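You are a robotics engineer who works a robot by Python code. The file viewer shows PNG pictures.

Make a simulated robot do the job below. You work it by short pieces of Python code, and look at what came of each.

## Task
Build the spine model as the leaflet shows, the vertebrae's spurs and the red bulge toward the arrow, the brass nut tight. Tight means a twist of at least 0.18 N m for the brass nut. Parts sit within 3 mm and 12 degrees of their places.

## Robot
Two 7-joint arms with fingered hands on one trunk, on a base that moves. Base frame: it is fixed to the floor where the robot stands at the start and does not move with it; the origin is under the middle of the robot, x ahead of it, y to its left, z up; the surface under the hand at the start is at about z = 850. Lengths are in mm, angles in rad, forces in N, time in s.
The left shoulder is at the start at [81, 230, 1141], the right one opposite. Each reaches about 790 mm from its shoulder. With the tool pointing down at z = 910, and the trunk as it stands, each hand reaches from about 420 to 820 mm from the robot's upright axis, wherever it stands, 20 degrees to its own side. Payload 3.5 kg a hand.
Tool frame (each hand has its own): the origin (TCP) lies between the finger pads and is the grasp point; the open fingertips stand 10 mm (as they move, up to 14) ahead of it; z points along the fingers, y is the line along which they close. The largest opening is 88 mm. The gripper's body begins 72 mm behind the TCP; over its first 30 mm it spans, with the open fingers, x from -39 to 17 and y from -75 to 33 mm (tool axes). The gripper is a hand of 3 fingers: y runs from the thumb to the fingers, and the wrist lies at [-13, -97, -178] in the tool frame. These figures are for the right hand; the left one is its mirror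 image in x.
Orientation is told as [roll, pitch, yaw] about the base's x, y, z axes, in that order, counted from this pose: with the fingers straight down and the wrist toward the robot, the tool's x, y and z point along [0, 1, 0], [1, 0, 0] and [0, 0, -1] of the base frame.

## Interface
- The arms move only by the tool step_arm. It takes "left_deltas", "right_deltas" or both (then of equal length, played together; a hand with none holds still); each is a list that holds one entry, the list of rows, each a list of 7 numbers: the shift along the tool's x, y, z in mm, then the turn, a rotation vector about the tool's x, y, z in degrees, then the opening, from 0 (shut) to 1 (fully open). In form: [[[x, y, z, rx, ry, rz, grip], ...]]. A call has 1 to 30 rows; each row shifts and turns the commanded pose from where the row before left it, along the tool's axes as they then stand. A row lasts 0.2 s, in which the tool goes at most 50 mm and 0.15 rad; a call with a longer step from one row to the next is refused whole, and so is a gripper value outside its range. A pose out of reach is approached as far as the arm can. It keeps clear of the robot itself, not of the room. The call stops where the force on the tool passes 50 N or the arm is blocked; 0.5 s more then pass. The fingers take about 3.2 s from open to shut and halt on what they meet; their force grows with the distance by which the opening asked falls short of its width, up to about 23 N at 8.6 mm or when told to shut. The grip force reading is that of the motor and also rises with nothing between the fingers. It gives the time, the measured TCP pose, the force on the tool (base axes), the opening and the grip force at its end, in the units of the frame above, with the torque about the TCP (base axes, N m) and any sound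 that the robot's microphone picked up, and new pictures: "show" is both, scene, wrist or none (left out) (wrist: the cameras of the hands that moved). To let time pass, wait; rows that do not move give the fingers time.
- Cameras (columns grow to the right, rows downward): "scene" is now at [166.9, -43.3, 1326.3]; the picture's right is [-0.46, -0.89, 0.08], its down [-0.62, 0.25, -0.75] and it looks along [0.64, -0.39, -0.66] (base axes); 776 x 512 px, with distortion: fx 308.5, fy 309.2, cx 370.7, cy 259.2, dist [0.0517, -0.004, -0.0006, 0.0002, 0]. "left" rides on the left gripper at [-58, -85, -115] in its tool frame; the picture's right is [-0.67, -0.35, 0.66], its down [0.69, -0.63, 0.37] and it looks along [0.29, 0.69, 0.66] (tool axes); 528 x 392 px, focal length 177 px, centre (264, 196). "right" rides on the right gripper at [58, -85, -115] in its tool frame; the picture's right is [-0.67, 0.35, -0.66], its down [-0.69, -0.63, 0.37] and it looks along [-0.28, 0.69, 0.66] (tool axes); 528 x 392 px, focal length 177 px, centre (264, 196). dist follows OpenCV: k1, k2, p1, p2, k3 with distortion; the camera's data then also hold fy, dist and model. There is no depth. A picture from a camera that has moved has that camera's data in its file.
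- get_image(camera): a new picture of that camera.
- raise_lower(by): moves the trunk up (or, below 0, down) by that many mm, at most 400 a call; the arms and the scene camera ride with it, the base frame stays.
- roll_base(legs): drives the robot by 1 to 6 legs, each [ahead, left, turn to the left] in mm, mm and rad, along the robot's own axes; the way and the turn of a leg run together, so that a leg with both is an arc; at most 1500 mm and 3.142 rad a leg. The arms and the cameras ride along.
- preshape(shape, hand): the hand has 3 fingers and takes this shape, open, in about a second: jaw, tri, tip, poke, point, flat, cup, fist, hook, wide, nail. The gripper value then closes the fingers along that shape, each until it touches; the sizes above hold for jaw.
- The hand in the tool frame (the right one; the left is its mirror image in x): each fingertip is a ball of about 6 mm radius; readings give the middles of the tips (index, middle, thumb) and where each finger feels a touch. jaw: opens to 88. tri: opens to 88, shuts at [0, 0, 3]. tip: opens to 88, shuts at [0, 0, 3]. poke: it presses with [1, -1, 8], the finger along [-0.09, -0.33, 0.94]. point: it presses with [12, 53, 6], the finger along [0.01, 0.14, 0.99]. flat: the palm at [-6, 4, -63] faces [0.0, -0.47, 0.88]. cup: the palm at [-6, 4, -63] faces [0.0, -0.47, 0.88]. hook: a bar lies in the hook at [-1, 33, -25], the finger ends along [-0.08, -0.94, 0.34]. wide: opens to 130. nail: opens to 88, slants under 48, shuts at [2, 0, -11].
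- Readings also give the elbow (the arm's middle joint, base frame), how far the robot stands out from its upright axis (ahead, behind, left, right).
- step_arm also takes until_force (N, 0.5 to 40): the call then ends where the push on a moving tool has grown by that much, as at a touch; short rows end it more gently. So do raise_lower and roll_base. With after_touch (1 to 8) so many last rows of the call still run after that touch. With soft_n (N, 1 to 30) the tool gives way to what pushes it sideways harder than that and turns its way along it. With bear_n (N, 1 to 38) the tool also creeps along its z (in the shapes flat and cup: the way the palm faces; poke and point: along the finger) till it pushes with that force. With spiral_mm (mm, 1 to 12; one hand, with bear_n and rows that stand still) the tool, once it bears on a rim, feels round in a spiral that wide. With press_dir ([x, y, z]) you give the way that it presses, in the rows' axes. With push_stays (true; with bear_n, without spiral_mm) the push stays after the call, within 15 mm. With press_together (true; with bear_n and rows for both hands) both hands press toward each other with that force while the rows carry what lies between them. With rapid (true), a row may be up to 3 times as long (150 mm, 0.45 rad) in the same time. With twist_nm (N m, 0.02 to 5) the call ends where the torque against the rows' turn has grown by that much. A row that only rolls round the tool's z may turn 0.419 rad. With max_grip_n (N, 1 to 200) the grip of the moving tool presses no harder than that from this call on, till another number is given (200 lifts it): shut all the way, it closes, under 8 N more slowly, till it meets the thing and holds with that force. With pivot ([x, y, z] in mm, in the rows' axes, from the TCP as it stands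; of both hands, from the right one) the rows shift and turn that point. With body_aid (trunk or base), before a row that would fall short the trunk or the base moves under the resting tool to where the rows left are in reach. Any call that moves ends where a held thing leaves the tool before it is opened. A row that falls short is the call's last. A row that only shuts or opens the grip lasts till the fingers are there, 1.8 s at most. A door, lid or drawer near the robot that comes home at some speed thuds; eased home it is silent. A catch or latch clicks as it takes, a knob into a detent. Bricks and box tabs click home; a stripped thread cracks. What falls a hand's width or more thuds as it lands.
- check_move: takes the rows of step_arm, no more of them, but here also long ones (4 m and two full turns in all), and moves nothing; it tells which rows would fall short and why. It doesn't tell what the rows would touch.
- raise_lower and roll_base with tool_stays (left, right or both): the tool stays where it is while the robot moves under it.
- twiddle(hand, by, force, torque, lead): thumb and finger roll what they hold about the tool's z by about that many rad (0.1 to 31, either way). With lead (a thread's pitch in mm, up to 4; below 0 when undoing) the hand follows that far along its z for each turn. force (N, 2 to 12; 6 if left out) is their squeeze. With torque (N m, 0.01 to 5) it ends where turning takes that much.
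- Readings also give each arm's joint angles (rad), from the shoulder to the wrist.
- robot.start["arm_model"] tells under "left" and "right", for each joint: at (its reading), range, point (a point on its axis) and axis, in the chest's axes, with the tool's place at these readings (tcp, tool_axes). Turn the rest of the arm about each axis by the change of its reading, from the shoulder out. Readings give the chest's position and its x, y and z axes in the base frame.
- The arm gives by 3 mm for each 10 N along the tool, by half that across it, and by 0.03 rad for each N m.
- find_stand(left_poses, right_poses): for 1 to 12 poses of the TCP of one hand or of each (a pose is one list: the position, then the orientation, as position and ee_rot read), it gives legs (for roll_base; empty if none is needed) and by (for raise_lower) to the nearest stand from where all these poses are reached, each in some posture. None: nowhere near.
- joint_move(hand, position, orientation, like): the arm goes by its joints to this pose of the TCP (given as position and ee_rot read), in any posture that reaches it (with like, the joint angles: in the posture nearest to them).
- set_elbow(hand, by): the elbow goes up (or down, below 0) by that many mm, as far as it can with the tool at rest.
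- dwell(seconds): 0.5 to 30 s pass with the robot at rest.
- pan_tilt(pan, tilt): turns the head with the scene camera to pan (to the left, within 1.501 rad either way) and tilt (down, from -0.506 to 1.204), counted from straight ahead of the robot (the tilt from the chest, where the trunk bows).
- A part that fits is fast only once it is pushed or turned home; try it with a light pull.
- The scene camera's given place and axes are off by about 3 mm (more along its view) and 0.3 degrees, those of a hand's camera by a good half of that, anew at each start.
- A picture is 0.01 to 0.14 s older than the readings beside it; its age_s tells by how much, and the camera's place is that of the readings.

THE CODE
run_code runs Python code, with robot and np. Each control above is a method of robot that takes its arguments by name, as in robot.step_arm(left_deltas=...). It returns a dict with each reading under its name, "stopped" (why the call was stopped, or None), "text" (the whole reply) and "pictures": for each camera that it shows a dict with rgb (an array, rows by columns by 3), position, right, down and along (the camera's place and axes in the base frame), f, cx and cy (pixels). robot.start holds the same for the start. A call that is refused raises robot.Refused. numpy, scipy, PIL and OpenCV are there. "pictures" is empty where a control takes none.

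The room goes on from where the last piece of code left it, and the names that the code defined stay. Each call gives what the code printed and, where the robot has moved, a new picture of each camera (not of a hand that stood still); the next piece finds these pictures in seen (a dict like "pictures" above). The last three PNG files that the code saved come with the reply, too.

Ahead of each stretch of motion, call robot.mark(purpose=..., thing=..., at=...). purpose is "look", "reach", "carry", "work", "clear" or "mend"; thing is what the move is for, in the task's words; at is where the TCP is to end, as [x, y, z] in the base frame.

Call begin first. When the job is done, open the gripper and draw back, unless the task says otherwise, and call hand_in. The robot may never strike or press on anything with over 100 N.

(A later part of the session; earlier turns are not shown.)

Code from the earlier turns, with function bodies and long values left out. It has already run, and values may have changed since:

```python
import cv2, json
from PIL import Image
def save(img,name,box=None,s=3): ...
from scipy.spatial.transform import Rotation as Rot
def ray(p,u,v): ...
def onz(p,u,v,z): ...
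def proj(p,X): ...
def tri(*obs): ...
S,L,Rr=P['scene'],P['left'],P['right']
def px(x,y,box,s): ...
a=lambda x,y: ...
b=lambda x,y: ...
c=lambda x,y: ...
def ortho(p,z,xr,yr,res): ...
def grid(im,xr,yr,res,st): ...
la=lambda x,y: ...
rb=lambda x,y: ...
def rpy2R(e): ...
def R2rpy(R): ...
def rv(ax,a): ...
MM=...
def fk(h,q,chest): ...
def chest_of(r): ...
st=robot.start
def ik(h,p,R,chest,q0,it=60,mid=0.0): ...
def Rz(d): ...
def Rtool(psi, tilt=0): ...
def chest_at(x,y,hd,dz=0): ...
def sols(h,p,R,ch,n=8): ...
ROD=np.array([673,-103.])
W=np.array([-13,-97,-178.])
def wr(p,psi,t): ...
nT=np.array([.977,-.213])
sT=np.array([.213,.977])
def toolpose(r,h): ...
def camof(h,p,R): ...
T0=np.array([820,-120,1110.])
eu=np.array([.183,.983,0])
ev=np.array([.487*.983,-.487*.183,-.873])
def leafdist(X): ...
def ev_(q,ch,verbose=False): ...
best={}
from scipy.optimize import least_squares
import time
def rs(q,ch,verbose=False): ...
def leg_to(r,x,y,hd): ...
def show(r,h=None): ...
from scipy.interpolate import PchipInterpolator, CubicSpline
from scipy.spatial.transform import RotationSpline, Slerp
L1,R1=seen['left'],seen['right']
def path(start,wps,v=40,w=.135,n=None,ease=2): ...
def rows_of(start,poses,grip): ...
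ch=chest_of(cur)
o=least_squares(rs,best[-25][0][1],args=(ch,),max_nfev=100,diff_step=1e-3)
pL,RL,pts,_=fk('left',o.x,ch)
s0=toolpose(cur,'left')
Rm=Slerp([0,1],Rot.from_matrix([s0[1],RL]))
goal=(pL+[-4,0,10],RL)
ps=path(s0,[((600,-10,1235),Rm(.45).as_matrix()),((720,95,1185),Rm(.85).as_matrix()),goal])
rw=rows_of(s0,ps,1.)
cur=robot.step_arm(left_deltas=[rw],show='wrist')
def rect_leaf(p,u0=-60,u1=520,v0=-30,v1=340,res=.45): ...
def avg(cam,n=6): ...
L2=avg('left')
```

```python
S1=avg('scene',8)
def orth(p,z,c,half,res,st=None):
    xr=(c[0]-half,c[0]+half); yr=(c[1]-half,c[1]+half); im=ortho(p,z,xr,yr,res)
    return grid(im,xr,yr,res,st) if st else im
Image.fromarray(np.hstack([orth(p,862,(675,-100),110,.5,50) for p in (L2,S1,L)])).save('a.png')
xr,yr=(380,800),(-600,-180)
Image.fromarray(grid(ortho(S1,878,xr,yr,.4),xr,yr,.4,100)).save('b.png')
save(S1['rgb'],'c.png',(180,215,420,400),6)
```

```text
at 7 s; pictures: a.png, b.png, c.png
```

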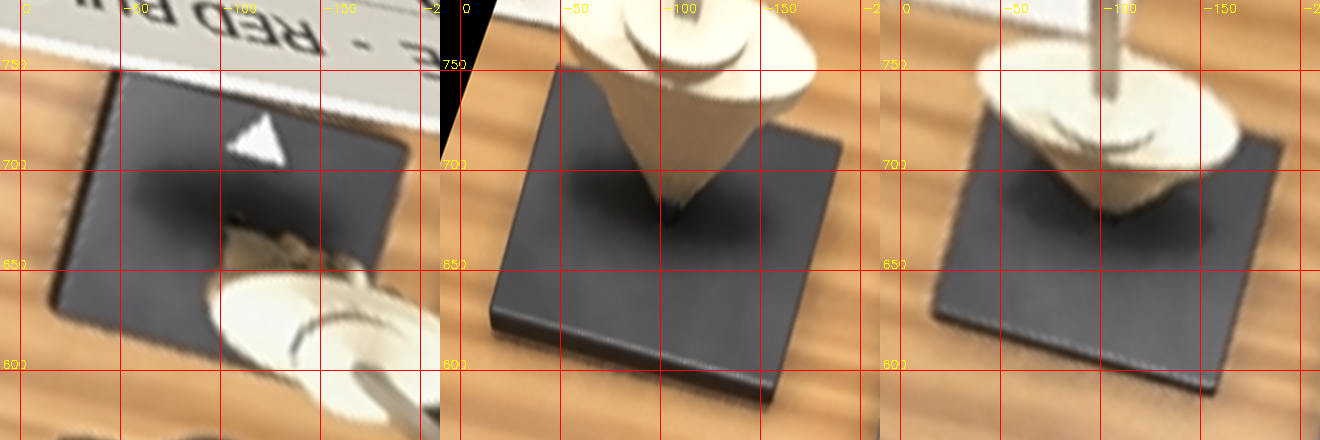

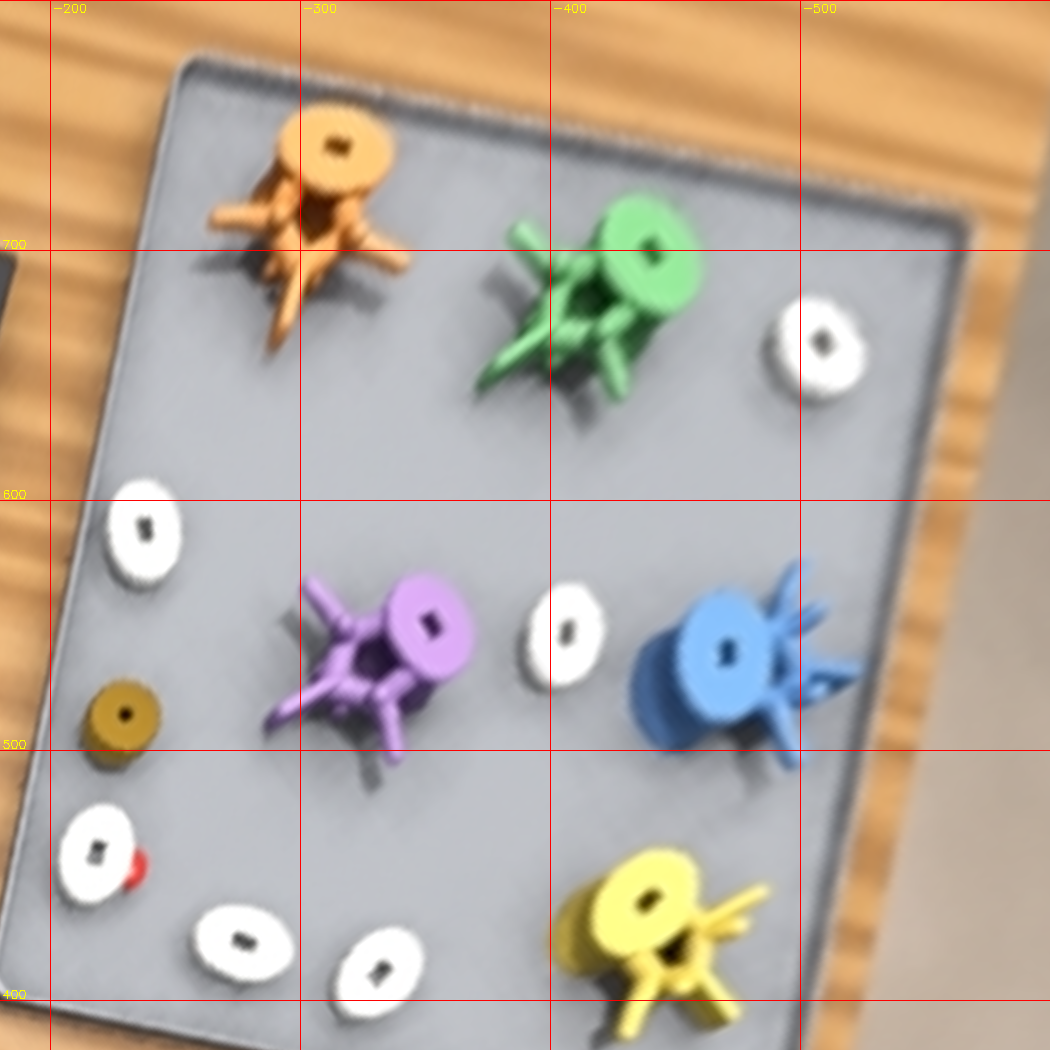

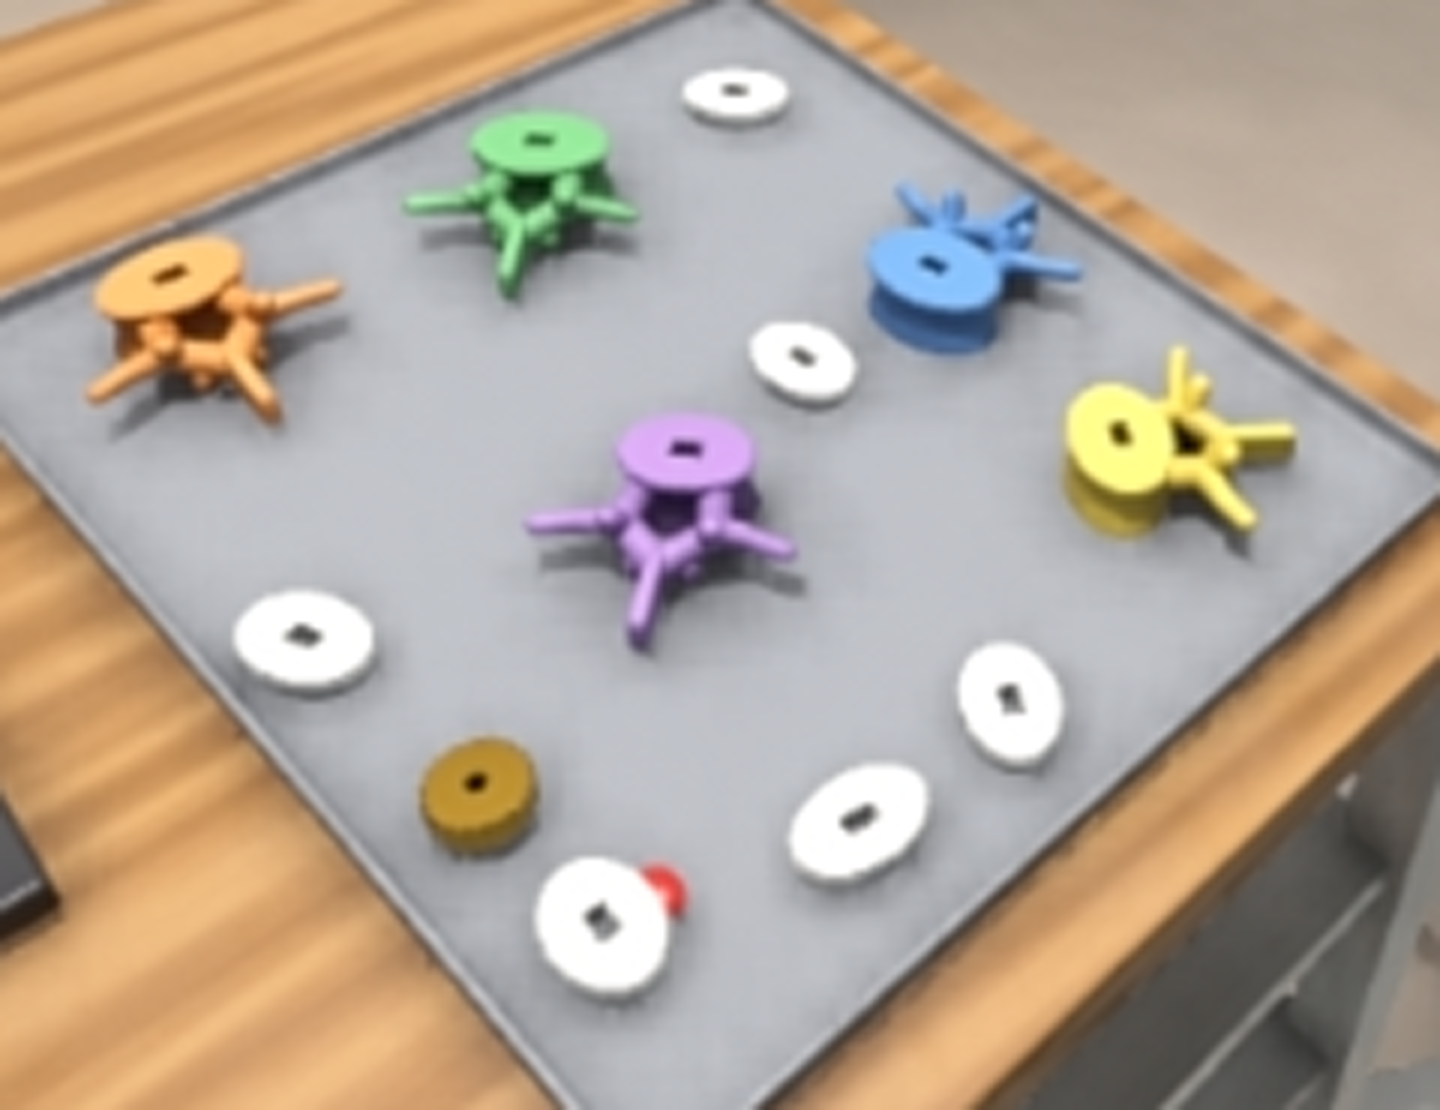

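```python
ARW=-15.2
PICS=[('scene',S),('left',L),('right',Rr),('scene',S1),('left',L1),('right',R1)]
PT=dict(orange=(741.6,-315.3,878),green=(698.4,-440.7,878.9),purple=(549.2,-352.7,878.8),blue=(538,-471,879),yellow=(439,-439,879),red=(465.6,-224.4,862),nut=(520.4,-234.7,867),
 dfar=(677,-524,862),dmid=(557,-418,862),dl=(600,-244,862),dn1=(429,-285,862),dn2=(417,-341,862))
PT={k:np.array(v,float) for k,v in PT.items()}
def patch(p,c,half,res,R=np.eye(3),ch=None):
    g=np.arange(-half,half+1e-6,res); A,B=np.meshgrid(-g,-g,indexing='ij')
    X=np.array(c)+A.reshape(-1,1)*R[:,0]+B.reshape(-1,1)*R[:,1]
    m=proj(p,X).reshape(*A.shape,2).astype(np.float32)
    return cv2.remap(p['rgb'].astype(np.float32),m[...,0],m[...,1],cv2.INTER_CUBIC),A,B
def hole(p,c,R=np.eye(3),rad=9):
    c=np.array(c,float)
    for it in range(4):
        im,A,B=patch(p,c,12,.25,R); g=im.max(2); r=np.hypot(A,B)
        bg=np.median(g[(r>rad-1.5)&(r<rad+1.5)]); d=(bg-g)*(r<rad); 
        if d.max()<15: return None
        w=np.maximum(d-.3*d.max(),0); w=np.minimum(w,.4*d.max())
        c=c+R[:,0]*(w*A).sum()/w.sum()+R[:,1]*(w*B).sum()/w.sum()
    return c
OBS=[]
def add_obs(i,names,tol=5):
    cam,p=PICS[i]
    for n in names:
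        uv=proj(p,PT[n])[0]; H,W_=p['rgb'].shape[:2]
        if not(8<uv[0]<W_-8 and 8<uv[1]<H-8): continue
        c_=hole(p,PT[n])
        if c_ is None or np.linalg.norm(c_-PT[n])>tol: print('skip',i,cam,n); continue
        OBS.append((i,n,proj(p,c_)[0]))
for i in range(6): add_obs(i,list(PT))
CAL={k:np.zeros(6) for k in('scene','left','right')}
def corr(cam,p,x=None,e=None):
    x=CAL[cam] if x is None else x
    M=np.stack([p['right'],p['down'],p['along']],1); q=dict(p); q['position']=p['position']+M@x[:3]
    M2=M@Rot.from_rotvec(np.radians(x[3:])).as_matrix()
    if e is not None: q['position']=q['position']+e[:3]; M2=Rot.from_rotvec(np.radians(e[3:])).as_matrix()@M2
    q['right'],q['down'],q['along']=M2.T; return q
def BA():
    names=sorted({o[1] for o in OBS}); cams=list(CAL); n0=18+3*len(names)
    def f(x):
        cal={c:x[6*i:6*i+6] for i,c in enumerate(cams)}; pts={n:x[18+3*i:21+3*i] for i,n in enumerate(names)}
        cp=[corr(c,p,cal[c],x[n0+6*i:n0+6*i+6]) for i,(c,p) in enumerate(PICS)]
        r=[(proj(cp[i],pts[n])[0]-uv)/.25 for i,n,uv in OBS]
        pr=[cal['scene']/[2.5,2.5,4,.25,.25,.25],cal['left']/[1.5,1.5,2,.15,.15,.15],cal['right']/[1.5,1.5,2,.15,.15,.15],x[n0:]/np.tile([.4,.4,.4,.08,.08,.08],len(PICS))]
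        return np.concatenate(r+pr)
    x0=np.r_[np.concatenate([CAL[c] for c in cams]),np.concatenate([PT[n] for n in names]),np.zeros(6*len(PICS))]
    o=least_squares(f,x0,loss='soft_l1',f_scale=2,max_nfev=15)
    for i,c in enumerate(cams): CAL[c]=o.x[6*i:6*i+6]; print(c,CAL[c].round(2))
    for i,n in enumerate(names): PT[n]=o.x[18+3*i:21+3*i]; print(n,PT[n].round(1))
    r=o.fun[:2*len(OBS)].reshape(-1,2)*.25; print('rms',r.std().round(2),[(OBS[j][:2],r[j].round(1)) for j in np.where(np.abs(r).max(1)>.7)[0]])
    return o.x[n0:].reshape(-1,6)
print(BA().round(2))
```

```text
skip 1 left dmid
skip 5 right orange
skip 5 right green
skip 5 right purple
skip 5 right nut
skip 5 right dfar
scene [ 1.11 -1.88 -0.87  0.05 -0.02 -0.07]
left [-0.08  0.43  0.57 -0.02  0.08 -0.11]
right [-0.05  0.01  0.64 -0.07  0.07  0.04]
blue [ 536.5 -468.6  884.3]
dfar [ 674.7 -522.6  867.6]
dl [ 598.3 -244.1  867.3]
dmid [ 556.  -417.9  867.1]
dn1 [ 428.4 -285.5  866.8]
dn2 [ 416.2 -341.6  867.1]
green [ 695.5 -438.   884.6]
nut [ 518.5 -234.   873.1]
orange [ 737.7 -313.7  883.8]
purple [ 547.8 -351.1  884. ]
red [ 465.3 -224.6  867.3]
yellow [ 438.4 -437.8  883.4]
rms 0.07 []
[[-0.   -0.02 -0.02 -0.02 -0.   -0.  ]
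 [-0.07  0.01  0.1  -0.04 -0.01  0.02]
 [ 0.09  0.05  0.06  0.01 -0.04 -0.03]
 [ 0.   -0.01  0.07  0.01 -0.01  0.01]
 [ 0.07 -0.02 -0.12  0.01  0.01 -0.  ]
 [-0.09 -0.01 -0.08  0.    0.05 -0.  ]]
at 7 s; pictures: none, as the robot has not moved
```

```python
SP=dict(orange=166,green=121.6,purple=116.3,blue=-92.6,yellow=-134.2,red=-107,dl=95,dmid=80,dn1=-20,dn2=50,dfar=130)
HS=np.array([(0,45,-35,14),(0,-45,-40,15),(-11,0,-87,33),(-11,-45,-87,33),(-13,-64,-134,48),(-13,-97,-178,55),(58,-85,-115,30)],float)
def jmarg(q,h='right'): m=MM[h]; return np.minimum(q-m['rng'][:,0],m['rng'][:,1]-q)
def track(q,poses,ch,h='right'):
    out=[]
    for p,R in poses:
        q,e=ik(h,p,R,ch,q,it=12,mid=.25)
        if e>3e-3: return None
        out.append(q)
    return np.array(out)
def wrap(a): return (a+180)%360-180
def carry_poses(n,g,tilt,zlo,alt=False):
    pp=PT[n]-[0,0,6]; a0=SP[n]+g; d=wrap(ARW-SP[n])
    if alt: d-=360*np.sign(d)
    N=int(abs(d)/25)+4
    ps=[(pp,Rtool(a0,tilt)),(pp+[0,0,60],Rtool(a0,tilt))]
    hi=np.array([*ROD,1185.])
    for t in np.linspace(0,1,N+1)[1:]:
        p=(pp+[0,0,60])*(1-t)+hi*t; p[2]=pp[2]+60+(hi[2]-pp[2]-60)*np.sin(t*np.pi/2); ps.append((p,Rtool(a0+d*t,tilt)))
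    for z in np.linspace(1185,zlo,4)[1:]: ps.append((np.array([*ROD,z]),Rtool(a0+d,tilt)))
    return ps
def seeds(p,R,ch):
    out=[]
    for q5 in (-2,0,2):
      for q6 in (-1.3,1.3):
        for q7 in (-1.7,1.7):
            q,e=ik('right',p,R,ch,[1.1,1.1,-.9,1.6,q5,q6,q7],it=30,mid=.3)
            if e<2e-3 and not any(np.abs(q-o)[4:].max()<1.2 for o in out): out.append(q)
    return out
def clear(ps,qs,ch):
    cr=cl=1e9
    for (p,R),q in zip(ps,qs):
        pts=fk('right',q,ch)[2]; C=np.vstack([p+HS[:,:3]@R.T,[pts[3]+(pts[5]-pts[3])*t for t in (0,.35,.7)]]); r=np.r_[HS[:,3],55,50,50]
        cl=min(cl,min(leafdist(c_)-r_ for c_,r_ in zip(C,r)))
        if np.linalg.norm(p[:2]-ROD)>5: cr=min(cr,min(np.linalg.norm(c_-[*ROD,min(c_[2],1155)])-r_ for c_,r_ in zip(C,r)))
    return round(cr),round(cl)
ZL=dict(blue=985,red=997,green=1020,yellow=1055,orange=1090,purple=1125)
def study(ch,names,tilt=26):
    for n in names:
        res=[]
        base=SP[n]
        for flip in ((0,180) if n[0]=='d' else (0,)):
            SP[n]=base+flip
            for g in ((0,180,90,-90) if n[0]=='d' else (90,-90)):
              for alt in ((False,True) if abs(wrap(ARW-SP[n]))>150 else (False,)):
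                ps=carry_poses(n,g,tilt,ZL.get(n,962),alt)
                sh=fk('right',MM['right']['at'],ch)[2][1]; ds=[np.linalg.norm(p+R@W-sh) for p,R in ps]
                if max(ds)>620 or min(ds)<210: continue
                for q in seeds(*ps[0],ch):
                    qs=track(q,ps,ch)
                    if qs is not None: res.append((round(float(min(jmarg(x).min() for x in qs)),2),'g',g,'pick',round(wrap(SP[n]+g)),'alt',alt,qs[0][4:].round(1).tolist(),qs[-1][4:].round(1).tolist(),clear(ps,qs,ch)))
        SP[n]=base
        print(n)
        for r in sorted(res,key=lambda t:-t[0])[:4]: print('   ',*r)
t=time.time()
for stand in [(80,0,18,40),(30,-30,25,40)]:
    print('STAND',stand); study(chest_at(*stand),list(SP)); print(time.time()-t)
```

```text
STAND (80, 0, 18, 40)
orange
    0.18 g 90 pick -104 alt False [-0.5, -1.8, 2.1] [-0.7, -2.5, -0.8] (40, 81)
green
purple
    0.14 g 90 pick -154 alt False [-2.3, 2.1, -0.0] [-1.1, 1.7, 2.0] (39, 101)
blue
    0.15 g -90 pick 177 alt False [-2.1, 2.1, -0.1] [-2.2, 2.0, -0.5] (47, 109)
yellow
red
    0.24 g -90 pick 163 alt False [-1.8, 2.0, 0.9] [-2.2, 2.0, -0.5] (23, 110)
dl
    0.24 g 90 pick -175 alt False [-1.9, 2.1, 0.2] [-1.0, 1.4, 1.9] (-9, 54)
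    0.24 g -90 pick -175 alt False [-1.9, 2.1, 0.2] [-2.2, 2.0, -0.4] (-49, 85)
    0.13 g -90 pick 5 alt False [-2.5, 0.2, -1.6] [-2.2, 2.0, -0.4] (50, 110)
    0.06 g 90 pick 5 alt False [-2.8, 1.7, 2.9] [-1.4, 1.6, 2.0] (23, 68)
dmid
    0.2 g 90 pick 170 alt False [-2.0, 2.1, 0.0] [-1.0, 1.4, 2.0] (41, 68)
    0.17 g -90 pick 170 alt False [-2.0, 2.1, 0.0] [-2.2, 2.0, -0.4] (46, 110)
dn1
    0.19 g 0 pick 160 alt True [-1.9, 2.0, 0.8] [-2.7, 1.1, -1.4] (66, 99)
    0.12 g -90 pick 70 alt True [-0.3, 0.8, 1.2] [-2.2, 2.0, -0.4] (41, 110)
dn2
    0.49 g 90 pick 140 alt False [-1.7, 1.9, 0.8] [-1.2, 1.5, 2.0] (44, 68)
    0.2 g -90 pick 140 alt False [-1.7, 1.9, 0.8] [-2.2, 2.0, -0.4] (51, 110)
dfar
    0.27 g -90 pick -140 alt False [-2.3, 1.7, -0.6] [-2.2, 2.0, -0.4] (49, 110)
    0.12 g 0 pick -50 alt False [-2.7, 0.3, -0.8] [-2.6, 0.7, -0.9] (95, 99)
    0.09 g -90 pick -140 alt False [1.7, -2.0, -2.7] [2.3, -2.2, -2.1] (49, 110)
4.096753358840942
STAND (30, -30, 25, 40)
orange
    0.22 g 90 pick -104 alt False [-0.7, -1.7, 2.1] [-0.6, -2.5, -0.6] (40, 81)
green
purple
blue
    0.08 g -90 pick 177 alt False [-2.1, 2.1, -0.2] [-2.2, 2.0, -0.6] (47, 109)
yellow
red
    0.15 g -90 pick 163 alt False [-1.8, 2.0, 0.8] [-2.2, 2.0, -0.6] (23, 110)
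dl
    0.17 g -90 pick -175 alt False [-1.9, 2.2, 0.1] [-2.2, 2.0, -0.5] (-49, 85)
    0.05 g 0 pick 95 alt False [2.7, -2.1, -0.4] [1.2, -1.3, 2.2] (39, 99)
    0.05 g 0 pick -85 alt False [-2.8, 1.8, -0.4] [-2.6, 1.0, -1.4] (62, 99)
    0.04 g 0 pick -85 alt False [-0.2, -2.0, 2.0] [0.1, -1.9, 0.3] (62, 99)
dmid
    0.11 g -90 pick 170 alt False [-2.0, 2.1, -0.0] [-2.2, 2.0, -0.5] (46, 110)
    0.1 g 90 pick 170 alt False [-2.0, 2.1, -0.0] [-1.0, 1.4, 1.9] (41, 68)
    0.05 g 0 pick -100 alt False [-2.8, 1.7, -0.4] [-2.5, 0.6, -0.9] (81, 99)
dn1
    0.25 g 0 pick 160 alt True [-1.8, 2.0, 0.8] [-2.6, 1.0, -1.4] (66, 99)
dn2
    0.49 g 90 pick 140 alt False [-1.6, 1.8, 0.8] [-1.2, 1.5, 1.9] (44, 68)
    0.11 g -90 pick 140 alt False [-1.6, 1.8, 0.8] [-2.2, 2.0, -0.5] (51, 110)
dfar
    0.23 g -90 pick -140 alt False [-2.3, 1.7, -0.7] [-2.2, 2.0, -0.5] (49, 110)
    0.12 g -90 pick -140 alt False [1.7, -2.0, -2.7] [2.3, -2.2, -2.2] (49, 110)
    0.08 g 0 pick -50 alt False [-2.7, 0.2, -0.6] [-2.5, 0.6, -0.9] (95, 99)
7.256337881088257
at 7 s; pictures: none, as the robot has not moved
```

```python
def rvv(ax,a):
    x,y,z=ax; K=np.array([[0,-z,y],[z,0,-x],[-y,x,0]]); a=np.asarray(a)[...,None,None]; return np.eye(3)+np.sin(a)*K+(1-np.cos(a))*(K@K)
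def mv(R,v): return np.einsum('...ij,...j->...i',R,v)
Q3=np.linspace(-2.5,.6,32)
def arm4(m,q):
    R=np.broadcast_to(np.eye(3),q.shape[:-1]+(3,3)); t=np.zeros(q.shape[:-1]+(3,)); pts=[];axs=[]
    for i in range(4):
        pts.append(R@m['pt'][i]+t); axs.append(R@m['ax'][i]); Ri=rvv(m['ax'][i],q[...,i]-m['at'][i]); t=t+mv(R,m['pt'][i]-Ri@m['pt'][i]); R=R@Ri
    return R@m['pt'][5]+t,R,pts,axs
def ang(ax,u,v):
    u=u-(u@ax)[...,None]*ax; v=v-(v@ax)[...,None]*ax; return np.arctan2(np.cross(u,v)@ax,(u*v).sum(-1))
wp=lambda a:(a+np.pi)%(2*np.pi)-np.pi
def allik(poses,ch,h='right'):
    m=MM[h]; Pp=np.array([ch[1].T@(p-ch[0]) for p,R in poses]); RR=np.array([ch[1].T@R for p,R in poses])
    Wt=m['R'].T@(m['pt'][5]-m['tcp']); w=(Pp+RR@Wt)[:,None]
    q=np.zeros((len(poses),len(Q3),4)); q[...,2]=Q3; q[...,0]=.6-.65*Q3; q[...,1]=.9; q[...,3]=1.4
    for it in range(16):
        ww,R4,pts,axs=arm4(m,q); e=w-ww
        J=np.stack([np.cross(axs[i],ww-pts[i]) for i in (0,1,3)],-1)
        dq=np.linalg.solve(J.swapaxes(-1,-2)@J+30*np.eye(3),mv(J.swapaxes(-1,-2),e)[...,None])[...,0]
        dq*=np.minimum(1,.45/(np.abs(dq).max(-1,keepdims=True)+1e-9)); q[...,[0,1,3]]+=dq; q[...,3]=np.clip(q[...,3],.15,2.8)
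    ww,R4,pts,axs=arm4(m,q); ok=np.linalg.norm(w-ww,axis=-1)<1
    Rw=R4.swapaxes(-1,-2)@RR[:,None]@m['R'].T; a5,a6,a7=m['ax'][4:]; v=Rw@a7; c56=a5@a6
    al=(c56*(a6@a7)-v@a5)/(c56**2-1); be=(c56*(v@a5)-a6@a7)/(c56**2-1); n=np.cross(a5,a6); g2=(1-al**2-be**2-2*al*be*c56)/(n@n); ok&=g2>0
    out=[]
    for sg in (1,-1):
        z=al[...,None]*a5+be[...,None]*a6+sg*np.sqrt(np.abs(g2))[...,None]*n
        t6=ang(a6,np.broadcast_to(a7,z.shape),z); t5=ang(a5,z,v); R7=(rvv(a5,t5)@rvv(a6,t6)).swapaxes(-1,-2)@Rw; t7=ang(a7,np.broadcast_to(a6,z.shape),R7@a6)
        out.append(np.concatenate([q,wp(np.stack([t5,t6,t7],-1)+m['at'][4:])],-1))
    Q=np.concatenate(out,1); mg=np.minimum(Q-m['rng'][:,0],m['rng'][:,1]-Q).min(-1); mg[~np.tile(ok,2)]=-1
    el=np.tile(pts[3]@ch[1].T+ch[0],(1,2,1))
    return Q,mg,el
def dp(Q,mg,step=.7):
    b=mg[0].copy(); bk=[]
    for i in range(1,len(Q)):
        d=np.abs(Q[i][:,None]-Q[i-1][None]).max(-1); v=np.where(d<step,b[None]-1e-3*d,-1); bk.append(v.argmax(1)); b=np.minimum(v.max(1),mg[i])
    j=b.argmax(); val=b[j]; js=[j]
    for k in bk[::-1]: j=k[j]; js.append(j)
    return val,js[::-1]
def study(ch,names,tilts=(26,),gs=None,top=4,pr=True):
    R_={}
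    for n in names:
        res=[]; base=SP[n]
        for flip in ((0,180) if n[0]=='d' else (0,)):
          SP[n]=base+flip
          for tilt in tilts:
            for g in (gs or ((0,180,90,-90) if n[0]=='d' else (90,-90))):
              for alt in ((False,True) if abs(wrap(ARW-SP[n]))>150 else (False,)):
                ps=carry_poses(n,g,tilt,ZL.get(n,962),alt)
                sh=fk('right',MM['right']['at'],ch)[2][1]; ds=[np.linalg.norm(p+R@W-sh) for p,R in ps]
                if max(ds)>650 or min(ds)<190: continue
                Q,mg,el=allik(ps,ch); mg[(el[...,2]<950)&(el[...,:2]@nT>330)]=-1
                v,js=dp(Q,mg)
                if v>0:
                    qs=Q[np.arange(len(js)),js]; res.append((round(float(v),2),'g',g,'tilt',tilt,'pick',round(wrap(SP[n]+g)),'alt',alt,qs[0].round(1).tolist(),qs[-1].round(1).tolist(),clear(ps,qs,ch) if pr else None))
        SP[n]=base; res.sort(key=lambda t:-t[0]); R_[n]=res
        if pr:
            print(n)
            for r in res[:top]: print('   ',*r)
    return R_
t=time.time()
for stand in [(150,40,-12,0),(160,120,-12,40),(120,40,0,40),(130,120,0,40),(90,20,15,40),(100,100,15,40),(130,120,0,120),(120,40,0,120),(127,64,-32,0)]:
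    R_=study(chest_at(*stand),list(SP),pr=False); print(stand,{n:(r[0][0],r[0][2]) if r else None for n,r in R_.items()},round(time.time()-t))
```

```text
(150, 40, -12, 0) {'orange': None, 'green': None, 'purple': None, 'blue': (0.4, 90), 'yellow': (0.27, -90), 'red': (0.32, -90), 'dl': (0.36, -90), 'dmid': (0.36, -90), 'dn1': (0.44, 0), 'dn2': (0.4, 90), 'dfar': (0.57, 0)} 1
(160, 120, -12, 40) {'orange': None, 'green': None, 'purple': None, 'blue': (0.66, 90), 'yellow': (0.36, -90), 'red': (0.41, -90), 'dl': (0.46, -90), 'dmid': (0.54, 90), 'dn1': (0.66, 90), 'dn2': (0.56, 90), 'dfar': (0.53, 0)} 1
(120, 40, 0, 40) {'orange': (0.03, 90), 'green': None, 'purple': None, 'blue': (0.53, 90), 'yellow': (0.3, -90), 'red': (0.36, -90), 'dl': (0.39, -90), 'dmid': (0.36, -90), 'dn1': (0.52, 90), 'dn2': (0.58, 90), 'dfar': (0.49, 0)} 2
(130, 120, 0, 40) {'orange': None, 'green': None, 'purple': None, 'blue': (0.67, 90), 'yellow': (0.26, -90), 'red': (0.36, -90), 'dl': (0.38, -90), 'dmid': (0.57, 90), 'dn1': (0.73, 90), 'dn2': (0.54, 90), 'dfar': (0.46, 0)} 3
(90, 20, 15, 40) {'orange': None, 'green': None, 'purple': (0.18, 90), 'blue': (0.26, 90), 'yellow': (0.16, -90), 'red': (0.26, -90), 'dl': (0.3, -90), 'dmid': (0.28, 90), 'dn1': (0.45, 90), 'dn2': (0.53, 90), 'dfar': (0.37, 0)} 4
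(100, 100, 15, 40) {'orange': None, 'green': None, 'purple': None, 'blue': (0.32, 90), 'yellow': None, 'red': (0.23, -90), 'dl': (0.43, 90), 'dmid': (0.3, 90), 'dn1': (0.38, 90), 'dn2': (0.47, 90), 'dfar': (0.24, -90)} 5
(130, 120, 0, 120) {'orange': (0.02, 90), 'green': None, 'purple': (0.27, 90), 'blue': (0.82, 90), 'yellow': (0.42, -90), 'red': (0.46, -90), 'dl': (0.55, 90), 'dmid': (0.71, 90), 'dn1': (0.77, 90), 'dn2': (0.74, 90), 'dfar': (0.46, 0)} 6
(120, 40, 0, 120) {'orange': (0.23, 90), 'green': None, 'purple': (0.37, 90), 'blue': (0.66, 90), 'yellow': (0.46, -90), 'red': (0.48, -90), 'dl': (0.5, -90), 'dmid': (0.46, 90), 'dn1': (0.62, 90), 'dn2': (0.69, 90), 'dfar': (0.48, 0)} 6
(127, 64, -32, 0) {'orange': None, 'green': None, 'purple': None, 'blue': None, 'yellow': None, 'red': None, 'dl': (0.46, 0), 'dmid': (0.37, 0), 'dn1': (0.51, 0), 'dn2': (0.38, 0), 'dfar': (0.52, 0)} 7
at 7 s; pictures: none, as the robot has not moved
```

```python
t=time.time(); out=[]
for rel in (-10,5,20):
  ext=max(230*np.cos(np.radians(rel))+120*abs(np.sin(np.radians(rel))),220*np.cos(np.radians(rel))+190*abs(np.sin(np.radians(rel))))
  for s_ in (-160,-80,0,80):
    for dz in (110,180):
        xy=nT*(407-ext-30)+sT*s_
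        R_=study(chest_at(*xy,rel-12.3,dz),['green','orange','purple','yellow','red'],gs=(90,-90,70,110),pr=False)
        print(rel,s_,dz,xy.round(),{n:[(x[0],x[2]) for x in r[:2]] for n,r in R_.items()})
print(time.time()-t)
```

```text
-10 -160 110 [  90. -183.] {'green': [], 'orange': [], 'purple': [], 'yellow': [], 'red': []}
-10 -160 180 [  90. -183.] {'green': [], 'orange': [], 'purple': [], 'yellow': [], 'red': []}
-10 -80 110 [ 107. -105.] {'green': [], 'orange': [], 'purple': [], 'yellow': [], 'red': []}
-10 -80 180 [ 107. -105.] {'green': [], 'orange': [], 'purple': [], 'yellow': [], 'red': []}
-10 0 110 [124. -27.] {'green': [], 'orange': [], 'purple': [(0.16, -90)], 'yellow': [(0.18, -90), (0.13, 70)], 'red': [(0.17, 70), (0.1, -90)]}
-10 0 180 [124. -27.] {'green': [], 'orange': [], 'purple': [(0.18, -90)], 'yellow': [(0.25, 70), (0.08, -90)], 'red': []}
-10 80 110 [141.  51.] {'green': [], 'orange': [], 'purple': [(0.06, -90)], 'yellow': [(0.46, -90), (0.24, 70)], 'red': [(0.44, -90), (0.12, 70)]}
-10 80 180 [141.  51.] {'green': [], 'orange': [], 'purple': [(0.22, -90)], 'yellow': [(0.42, -90), (0.34, 70)], 'red': [(0.35, -90), (0.26, 70)]}
5 -160 110 [ 100. -186.] {'green': [], 'orange': [], 'purple': [], 'yellow': [], 'red': [(0.26, 70)]}
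5 -160 180 [ 100. -186.] {'green': [], 'orange': [], 'purple': [], 'yellow': [(0.08, 70)], 'red': [(0.27, 70)]}
5 -80 110 [ 117. -107.] {'green': [(0.06, -90)], 'orange': [(0.17, 90)], 'purple': [(0.49, 70), (0.16, -90)], 'yellow': [(0.3, -90)], 'red': [(0.23, -90), (0.07, 90)]}
5 -80 180 [ 117. -107.] {'green': [], 'orange': [(0.06, 90)], 'purple': [(0.58, 70)], 'yellow': [(0.21, -90), (0.06, 90)], 'red': [(0.19, 70)]}
5 0 110 [134. -29.] {'green': [], 'orange': [(0.3, 90), (0.04, 70)], 'purple': [(0.55, 70), (0.35, 90)], 'yellow': [(0.46, -90), (0.03, 90)], 'red': [(0.47, -90)]}
5 0 180 [134. -29.] {'green': [], 'orange': [(0.29, 90), (0.29, 110)], 'purple': [(0.65, 70), (0.51, 90)], 'yellow': [(0.55, -90), (0.15, 90)], 'red': [(0.48, -90), (0.14, 90)]}
5 80 110 [151.  49.] {'green': [], 'orange': [(0.24, 70), (0.21, 90)], 'purple': [(0.51, 70), (0.36, 90)], 'yellow': [(0.46, -90), (0.21, 90)], 'red': [(0.53, -90), (0.1, 110)]}
5 80 180 [151.  49.] {'green': [], 'orange': [(0.37, 90), (0.13, 70)], 'purple': [(0.63, 70), (0.54, 90)], 'yellow': [(0.56, -90), (0.31, 90)], 'red': [(0.55, -90), (0.26, 110)]}
20 -160 110 [  69. -179.] {'green': [], 'orange': [(0.18, 90)], 'purple': [(0.53, 70)], 'yellow': [], 'red': [(0.12, 70), (0.1, 90)]}
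20 -160 180 [  69. -179.] {'green': [], 'orange': [], 'purple': [(0.55, 70)], 'yellow': [], 'red': [(0.24, 70)]}
20 -80 110 [  86. -101.] {'green': [], 'orange': [(0.32, 90), (0.16, 110)], 'purple': [(0.55, 70), (0.46, 90)], 'yellow': [(0.37, -90)], 'red': [(0.36, -90)]}
20 -80 180 [  86. -101.] {'green': [(0.02, -90)], 'orange': [(0.39, 110), (0.28, 90)], 'purple': [(0.57, 90), (0.57, 70)], 'yellow': [(0.46, -90), (0.16, 110)], 'red': [(0.46, -90), (0.11, 90)]}
20 0 110 [103. -22.] {'green': [], 'orange': [(0.31, 90), (0.14, 70)], 'purple': [(0.57, 70), (0.46, 90)], 'yellow': [(0.43, -90), (0.01, 90)], 'red': [(0.46, -90)]}
20 0 180 [103. -22.] {'green': [], 'orange': [(0.4, 90), (0.13, 110)], 'purple': [(0.61, 90), (0.6, 70)], 'yellow': [(0.52, -90), (0.13, 90)], 'red': [(0.56, -90), (0.13, 110)]}
20 80 110 [120.  56.] {'green': [], 'orange': [(0.31, 70), (0.1, 90)], 'purple': [(0.54, 70), (0.43, 90)], 'yellow': [(0.36, -90), (0.22, 110)], 'red': [(0.46, -90), (0.1, 110)]}
20 80 180 [120.  56.] {'green': [(0.08, 110)], 'orange': [(0.26, 90), (0.22, 70)], 'purple': [(0.66, 70), (0.56, 90)], 'yellow': [(0.5, -90), (0.4, 110)], 'red': [(0.47, -90), (0.25, 110)]}
6.22272253036499
at 7 s; pictures: none, as the robot has not moved
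```

```python
def ymap(ch,p,tilt,lab):
    psis=np.arange(-180,180,15); Q,mg,el=allik([(np.array(p,float),Rtool(a,tilt)) for a in psis],ch); mg[(el[...,2]<950)&(el[...,:2]@nT>330)]=-1
    for b in (0,1):
        m_=mg[:,32*b:32*b+32]; sg=np.sign(np.median(Q[:,32*b:32*b+32,5]))
        print(f'{lab:8s}{sg:+.0f}',' '.join('   .' if v<0 else f'{v*100:4.0f}' for v in m_.max(1)))
for stand in [(134,-29,-7,150),(103,-22,8,150),(86,-101,8,150)]:
    ch=chest_at(*stand); print(stand); print(' '*10,' '.join(f'{a:4d}' for a in range(-180,180,15)))
    ymap(ch,(*ROD,1180),26,'rodhi'); ymap(ch,(*ROD,1000),26,'rodlo'); ymap(ch,(*ROD,1150),0,'rodnut')
    for n in ('green','orange','purple','blue','yellow','red','dl','dn1','dn2'): ymap(ch,PT[n],26,n)
    ymap(ch,PT['nut'],0,'nut')
```

```text
7   47   37   54   68   61   40    9   16   27   68   67   87  107  100   79   57   23    .    .   32
dn1     -1   53   61   62   53   43   34   28   21   17   16   17   21   28   37   46   56   66   74   64   55   48   44   44   47
dn1     +1   77   67   57   47   37   36   28   21   17   15   15   19   26   35   46   56   65   74   81   85   89   89   88   84
dn2     -1   60   62   53   43   34   28   21   17   15   16   20   27   35   45   54   64   73   65   55   48   44   43   46   52
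dn2     +1   70   62   49   37   31   28   21   17   15   15   18   24   35   44   54   64   72   79   85   88   88   87   83   78
nut     -1   46   46   51   58   69   68   56   41   45   47   41   37   36   37   41   48   56   65   74   83   78   66   56   49
nut     +1   97   87   81   76   67   57   47   37   28   44   39   33   28   15   10   22   52   63   73   82   90   98  104  107
(103, -22, 8, 150)
           -180 -165 -150 -135 -120 -105  -90  -75  -60  -45  -30  -15    0   15   30   45   60   75   90  105  120  135  150  165
rodhi   -1    .    .    9    .    5   30   54   44   25   14   35   47   53   64   77   80   62   40   27   37    3    .    .    .
rodhi   +1    .    .   19   37   47   57   57   57   56   47   43   44   51   61   13   41   68   97   94   68    3    .    .    .
rodlo   -1    .    .    6   28   48   67   70   53   49   57   53   54   60   70   84  100   93   78   60   43    .    .    .    .
rodlo   +1    .    .   47   57   57   57   48   43   49   56   39   15   21   60   37   57   81  107   84   53    .    .    .    .
rodnut  -1   34   26   23    7    .    .   19   23   27   37   55   62   59   59   63   70   79   82   65   46   24   20   27   30
rodnut  +1   34   26   27   36   44   51   57   67   67   64   62   61   57   57   53   21   47   74  103  117  113   93   72   51
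green   -1    .    .   60   50   48   60   73   90   92   96  106  120  108   82   33    .    .    .    .    .    .    .    .    .
green   +1    .    .   67   66   74   76   64   49   18    .   41   97   97   83   33    .    .    .    .    .    .    .    .    .
orange  -1    .    .    .   52   44   41   58   72   90   96  101  111  123  101   72    .    .    .    .    .    .    .    .    .
orange  +1    .    .    .   59   62   71   71   62   45   20    3   48   67   86   73    .    .    .    .    .    .    .    .    .
purple  -1   46   60   77   69   57   46   40   35   33   35   41   50   61   74   87   86   70   58   45   34   27   25   27   35
purple  +1   79   69   58   47   39   49   40   35   32   21   34   47   60   71   85  100  113  124  115  109  100   94   87   87
blue    -1   61   78   83   70   59   52   47   45   48   55   65   77   91   99   86   72   57   45   33   26   24   26   35   46
blue    +1   77   67   57   45   60   52   46   26   15   36   61   77   91  104  117  110   95   82   73   70   75   84   86   87
yellow  -1   69   57   46   36   29   23   20   20   24   31   39   50   61   72   79   66   52   42   33   29   29   34   43   55
yellow  +1   69   57   46   36   30   23   20   20   23   30   39   50   61   72   83   94  102  109  111  109  105   99   90   80
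red     -1   48   55   66   59   49   40   31   26   20   17   17   20   26   34   43   53   63   72   70   58   50   44   42   43
red     +1   84   77   67   57   43   32   33   26   20   17   16   17   23   32   42   53   63   72   80   86   90   92   92   89
dl      -1   39   49   62   77   77   76   63   57   50   48   49   54   63   74   88  103   92   78   65   54   44   37   33   33
dl      +1   77   76   67   57   47   39   58   57   50   34   12   25   37   67   85   99  116  116  100   87   76   72   74   77
dn1     -1   60   58   49   41   32   24   20   15   12   12   14   20   27   35   44   53   62   69   62   54   48   46   48   53
dn1     +1   65   58   49   41   27   27   20   15   12   12   14   18   25   35   44   53   62   69   75   78   79   79   76   71
dn2     -1   59   51   42   33   25   21   15   12   12   15   20   28   36   46   55   64   71   62   53   47   44   45   50   58
dn2     +1   59   51   42   33   28   21   15   12   12   15   20   27   36   45   55   64   71   77   81   83   82   79   74   67
nut     -1   48   50   55   63   73   64   55   45   42   35   30   27   27   29   33   40   48   56   65   74   75   64   55   50
nut     +1   92   90   86   77   67   57   47   36   30   34   29   26   21   14   17   25   48   56   65   73   81   86   90   92
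(86, -101, 8, 150)
           -180 -165 -150 -135 -120 -105  -90  -75  -60  -45  -30  -15    0   15   30   45   60   75   90  105  120  135  150  165
rodhi   -1    .    .    .    .    .   20   47   43   28   20   31   64   68   77   90   96   77   58   40    .    .    .    .    .
rodhi   +1    .    .    .    .   37   57   63   62   59   57   57   62   65   74   29   37   65   92   63    .    .    .    .    .
rodlo   -1    .    .    .    .   43   63   64   49   39   55   72   71   74   83   96  108   94   82   44    .    .    .    .    .
rodlo   +1    .    .    .    .   50   57   57   49   46   59   48   27   18   51   47   50   76   87   45    .    .    .    .    .
rodnut  -1    .    .    .    .    .    .   10   21   27   42   57   77   80   78   80   86   95   95   80   63   45   28   26    .
rodnut  +1    .    .    .    .    .   37   53   66   67   67   67   67   67   75   59   35   36   67  100  112   92   67   26    .
green   -1    .    .   53   63   48   49   61   78   89   90   96  107  123  104   76    .    .    .    .    .    .    .    .    .
green   +1    .    .   53   57   62   73   69   56   38    7   10   63   80   94   77    .    .    .    .    .    .    .    .    .
orange  -1    .    .    .    .   40   32   44   62   77   97  103  110  123  107   80    .    .    .    .    .    .    .    .    .
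orange  +1    .    .    .    .   62   66   70   62   52   35    7   23   87   67   81    .    .    .    .    .    .    .    .    .
purple  -1   37   48   63   76   68   56   46   40   35   33   36   42   51   63   76   89   84   70   55   43   33   27   25   29
purple  +1   78   76   67   57   45   40   48   40   35   27   21   30   43   60   72   86  102  115  123  114  106   96   87   84
blue    -1   50   65   83   71   59   49   43   39   39   42   49   60   72   86   99   82   67   53   41   31   25   24   28   37
blue    +1   77   67   57   47   47   51   43   39   20   22   37   56   70   84   99  114  121  109  100   94   93   87   87   85
yellow  -1   59   59   49   38   29   23   17   14   14   17   24   32   42   53   64   73   66   54   44   37   34   35   39   48
yellow  +1   69   59   49   37   32   23   17   14   14   17   23   31   42   53   64   74   82   90   94   96   95   92   86   78
red     -1   39   43   51   62   67   60   49   39   33   27   23   23   27   33   41   51   62   73   83   69   57   47   41   38
red     +1   87   77   69   62   53   42   33   41   33   27   23   21   24   30   38   48   62   72   83   92   99  105  106   97
dl      -1   35   43   54   66   75   76   77   65   61   57   55   58   64   74   87  102   98   89   77   62   52   35   20   37
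dl      +1   59   69   67   60   56   47   47   65   62   51   25   10   23   44   67   82   98  114   95   75   55   35   20   39
dn1     -1   49   56   65   57   48   39   30   25   19   15   14   16   20   27   36   45   55   64   72   63   54   48   45   46
dn1     +1   79   73   66   57   46   30   32   25   19   15   14   14   18   25   34   45   55   64   71   78   82   84   85   83
dn2     -1   57   61   53   45   36   27   23   17   13   11   13   17   24   32   41   50   59   67   65   56   50   47   47   50
dn2     +1   68   61   53   45   36   30   23   17   13   11   12   16   22   32   41   50   59   67   73   77   79   79   77   74
nut     -1   48   46   48   53   62   74   64   53   34   48   43   38   35   35   38   42   49   58   67   77   85   73   62   53
nut     +1  106   97   87   78   72   66   57   47   37   34   42   36   23   23   12   15   33   57   66   76   85   92   99  104
at 7 s; pictures: none, as the robot has not moved
```

```python
robot.mark(purpose='clear',thing='leaflet',at=[816,111,1305])
cur=robot.raise_lower(by=150)
for k in ('stopped','left_position','right_position','chest position','chest axes','trunk travel left (down, up)','robot x, y, heading','left_joint angles','right_joint angles'): print(k,cur[k])
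x0,y0,h0=cur['robot x, y, heading']; ch=chest_of(cur)
C0=(Rz(-np.degrees(h0))@(ch[0]-[x0,y0,0]),Rz(-np.degrees(h0))@ch[1]); print(C0)
```

```text
stopped None
left_position [787.5, 126.4, 1358.4]
right_position [240.8, -448.4, 1347.3]
chest position [111.4, 71.9, 1269.5]
chest axes [[0.8488, -0.5274, -0.0367], [0.5278, 0.8494, 0.0004], [0.031, -0.0197, 0.9993]]
trunk travel left (down, up) [-344.0, 111.0]
robot x, y, heading [126.6, 63.4, -0.555]
left_joint angles [2.086, 0.906, -2.536, 0.258, -1.705, 2.88, -2.623]
right_joint angles [0.553, 2.3, -0.126, 1.943, 2.503, -1.3, 0.764]
(array([-1.73975047e+01, -7.85384421e-01,  1.26950000e+03]), array([[ 9.99305390e-01,  9.91813182e-04,  3.67276967e-02],
       [-9.68018986e-04,  1.00002611e+00, -4.07796367e-04],
       [-3.67000000e-02,  4.00000000e-04,  9.99300000e-01]]))
at 9 s; pictures: scene, right, left
```

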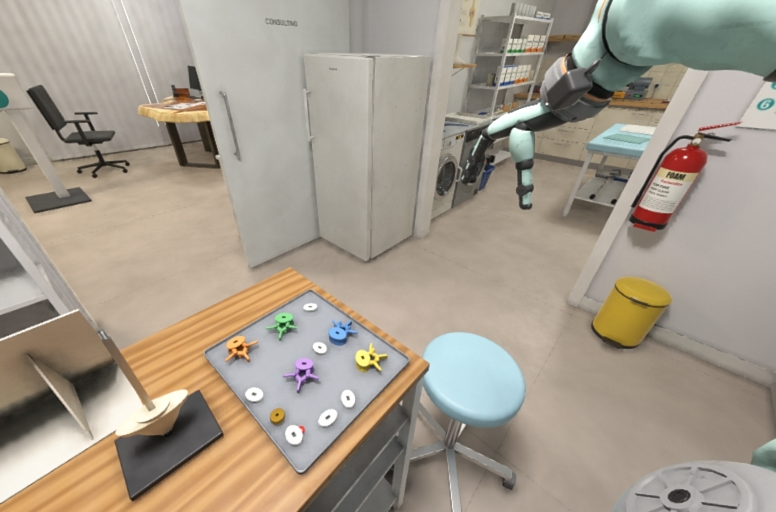

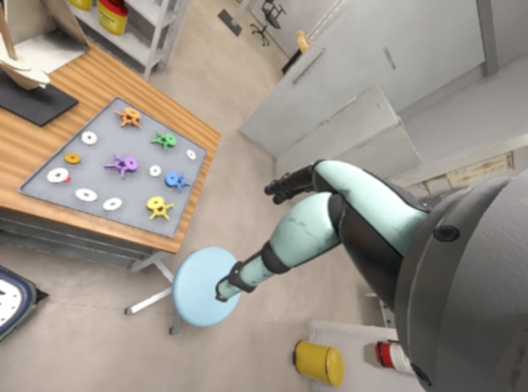

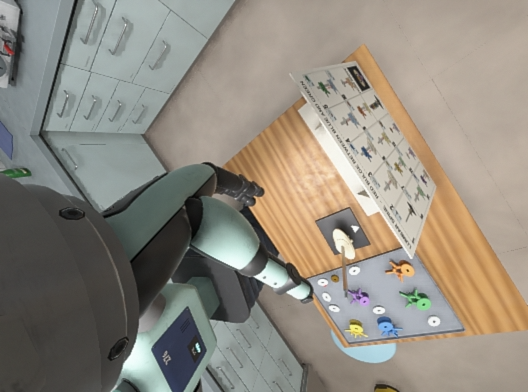

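```python
for k,p in seen.items():
    PICS.append((k,p)); add_obs(len(PICS)-1,list(PT))
TILT=26
PK=dict(green=-143,orange=-104,purple=-154,blue=-3,yellow=-44,red=-17,dl=5,dmid=-10,dn1=70,dn2=140,dfar=-140)
def evalstand(ch):
    names=['hi','lo','nutr','nutp']+list(PK)
    ps=[(np.array([*ROD,1190]),Rtool(75,TILT)),(np.array([*ROD,962]),Rtool(75,TILT)),(np.array([*ROD,1160]),Rtool(90,0)),(PT['nut']-[0,0,8],Rtool(90,0))]+[(PT[n]-[0,0,6],Rtool(a,TILT)) for n,a in PK.items()]
    Q,mg,el=allik(ps,ch); mg[(el[...,2]<950)&(el[...,:2]@nT>330)]=-1; mg[Q[...,5]<0]=-1
    sh=fk('right',MM['right']['at'],ch)[2][1]
    return {n:round(float(m),2) for n,m in zip(names,mg.max(1))}
out=[]
for rel in (10,20,30,40,50):
  ext=max(230*np.cos(np.radians(rel))+120*abs(np.sin(np.radians(rel))),220*np.cos(np.radians(rel))+190*abs(np.sin(np.radians(rel))))
  for gap in (25,50):
    for s_ in range(-140,81,20):
        xy=nT*(407-ext-gap)+sT*s_; e=evalstand(chest_at(*xy,rel-12.3,0)); v=sorted(e.values())
        out.append((round(min(x for n,x in e.items() if n not in('red','yellow'))+min(e['red'],e['yellow']),2),rel,gap,s_,xy.round(),e))
out.sort(key=lambda t:-t[0])
for o in out[:10]: print(*o)
```

```text
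skip 8 left orange
skip 8 left green
skip 8 left purple
skip 8 left red
skip 8 left dmid
skip 8 left dl
skip 8 left dn2
1.0 50 25 80 [110.  58.] {'hi': 0.93, 'lo': 1.18, 'nutr': 0.8, 'nutp': 0.7, 'green': 0.87, 'orange': 0.73, 'purple': 0.73, 'blue': 0.87, 'yellow': 0.64, 'red': 0.3, 'dl': 0.74, 'dmid': 0.88, 'dn1': 0.82, 'dn2': 0.83, 'dfar': 0.81}
0.99 50 50 40 [77. 24.] {'hi': 1.0, 'lo': 1.16, 'nutr': 0.92, 'nutp': 0.73, 'green': 0.86, 'orange': 0.82, 'purple': 0.77, 'blue': 0.88, 'yellow': 0.55, 'red': 0.29, 'dl': 0.75, 'dmid': 0.85, 'dn1': 0.82, 'dn2': 0.86, 'dfar': 0.7}
0.97 50 50 20 [73.  5.] {'hi': 0.97, 'lo': 1.16, 'nutr': 0.93, 'nutp': 0.71, 'green': 0.83, 'orange': 0.8, 'purple': 0.77, 'blue': 0.85, 'yellow': 0.49, 'red': 0.26, 'dl': 0.73, 'dmid': 0.83, 'dn1': 0.78, 'dn2': 0.84, 'dfar': 0.76}
0.96 40 25 60 [102.  39.] {'hi': 1.02, 'lo': 1.15, 'nutr': 0.92, 'nutp': 0.74, 'green': 0.77, 'orange': 0.81, 'purple': 0.67, 'blue': 0.86, 'yellow': 0.53, 'red': 0.29, 'dl': 0.76, 'dmid': 0.86, 'dn1': 0.82, 'dn2': 0.88, 'dfar': 0.69}
0.94 40 25 40 [98. 20.] {'hi': 1.02, 'lo': 1.13, 'nutr': 0.93, 'nutp': 0.72, 'green': 0.75, 'orange': 0.8, 'purple': 0.68, 'blue': 0.84, 'yellow': 0.48, 'red': 0.26, 'dl': 0.72, 'dmid': 0.85, 'dn1': 0.79, 'dn2': 0.86, 'dfar': 0.75}
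0.94 50 25 60 [106.  38.] {'hi': 0.95, 'lo': 1.15, 'nutr': 0.8, 'nutp': 0.67, 'green': 0.85, 'orange': 0.8, 'purple': 0.72, 'blue': 0.89, 'yellow': 0.58, 'red': 0.27, 'dl': 0.7, 'dmid': 0.86, 'dn1': 0.79, 'dn2': 0.8, 'dfar': 0.87}
0.94 50 50 0 [ 68. -15.] {'hi': 0.95, 'lo': 1.15, 'nutr': 0.93, 'nutp': 0.69, 'green': 0.81, 'orange': 0.84, 'purple': 0.77, 'blue': 0.82, 'yellow': 0.44, 'red': 0.25, 'dl': 0.71, 'dmid': 0.83, 'dn1': 0.75, 'dn2': 0.83, 'dfar': 0.8}
0.94 50 50 60 [81. 44.] {'hi': 0.97, 'lo': 1.16, 'nutr': 0.92, 'nutp': 0.75, 'green': 0.84, 'orange': 0.76, 'purple': 0.77, 'blue': 0.92, 'yellow': 0.61, 'red': 0.31, 'dl': 0.78, 'dmid': 0.87, 'dn1': 0.83, 'dn2': 0.89, 'dfar': 0.63}
0.93 40 25 20 [93.  0.] {'hi': 1.02, 'lo': 1.11, 'nutr': 0.95, 'nutp': 0.7, 'green': 0.74, 'orange': 0.81, 'purple': 0.68, 'blue': 0.82, 'yellow': 0.43, 'red': 0.25, 'dl': 0.69, 'dmid': 0.85, 'dn1': 0.75, 'dn2': 0.83, 'dfar': 0.78}
0.93 40 25 80 [106.  59.] {'hi': 1.04, 'lo': 1.15, 'nutr': 0.92, 'nutp': 0.77, 'green': 0.79, 'orange': 0.78, 'purple': 0.67, 'blue': 0.89, 'yellow': 0.59, 'red': 0.31, 'dl': 0.79, 'dmid': 0.87, 'dn1': 0.87, 'dn2': 0.9, 'dfar': 0.62}
at 9 s; pictures: none, as the robot has not moved
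```

```python
robot.mark(purpose='reach',thing='white disc',at=[428,-285,865])
cur=robot.roll_base(legs=[leg_to(cur,98,42,28)])
print(cur['stopped'],cur['robot x, y, heading'])
robot.mark(purpose='look',thing='spine model rod and parts',at=cur['right_position'])
cur=robot.pan_tilt(pan=-0.87,tilt=0.70)
robot.mark(purpose='reach',thing='white disc',at=[428,-285,865])
cur=robot.preshape(shape='tip',hand='right')
show(cur)
```

```text
None [98.0, 44.1, 0.484]
stopped None
time_s 14.5
left_position [376.7, 645.4, 1361.1]
left_ee_rot [0.244, 0.735, 2.772]
left_ft_force [1.3, 0.6, -0.1]
left_ft_torque [0.02, 0.02, 0.01]
left_grip_width 87.7
left_grip_force 0.1
left_shape jaw
left_fingertips [[-4.7, 49.3, 2.4], [8.9, 49.8, 2.9], [0.0, -49.4, 0.7]]
left_joint angles [2.093, 0.909, -2.538, 0.265, -1.705, 2.88, -2.623]
left_elbow [180.3, 480.1, 1439.7]
right_position [595.3, -119.8, 1349.8]
right_ee_rot [0.002, -0.004, 0.481]
right_ft_force [0.5, -0.2, 0.3]
right_ft_torque [0.05, 0.0, 0.0]
right_grip_width 88.0
right_grip_force 0.1
right_shape tip
right_fingertips [[0.0, 49.1, 1.8], [-7.1, -2.9, -37.4], [-0.9, -50.2, 1.9]]
right_joint angles [0.56, 2.302, -0.131, 1.943, 2.506, -1.302, 0.763]
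right_elbow [309.3, -373.4, 1466.3]
trunk travel left (down, up) [-344.0, 111.0]
robot x, y, heading [98.0, 44.1, 0.482]
stands out [613.0, 264.0, 507.0, 543.0]
chest position [82.6, 35.4, 1267.9]
chest axes [[0.8861, 0.4621, -0.036], [-0.4624, 0.8867, 0.0002], [0.032, 0.0164, 0.9994]]
head pan, tilt [-0.871, 0.7]
at 14 s; pictures: scene, right, left
```

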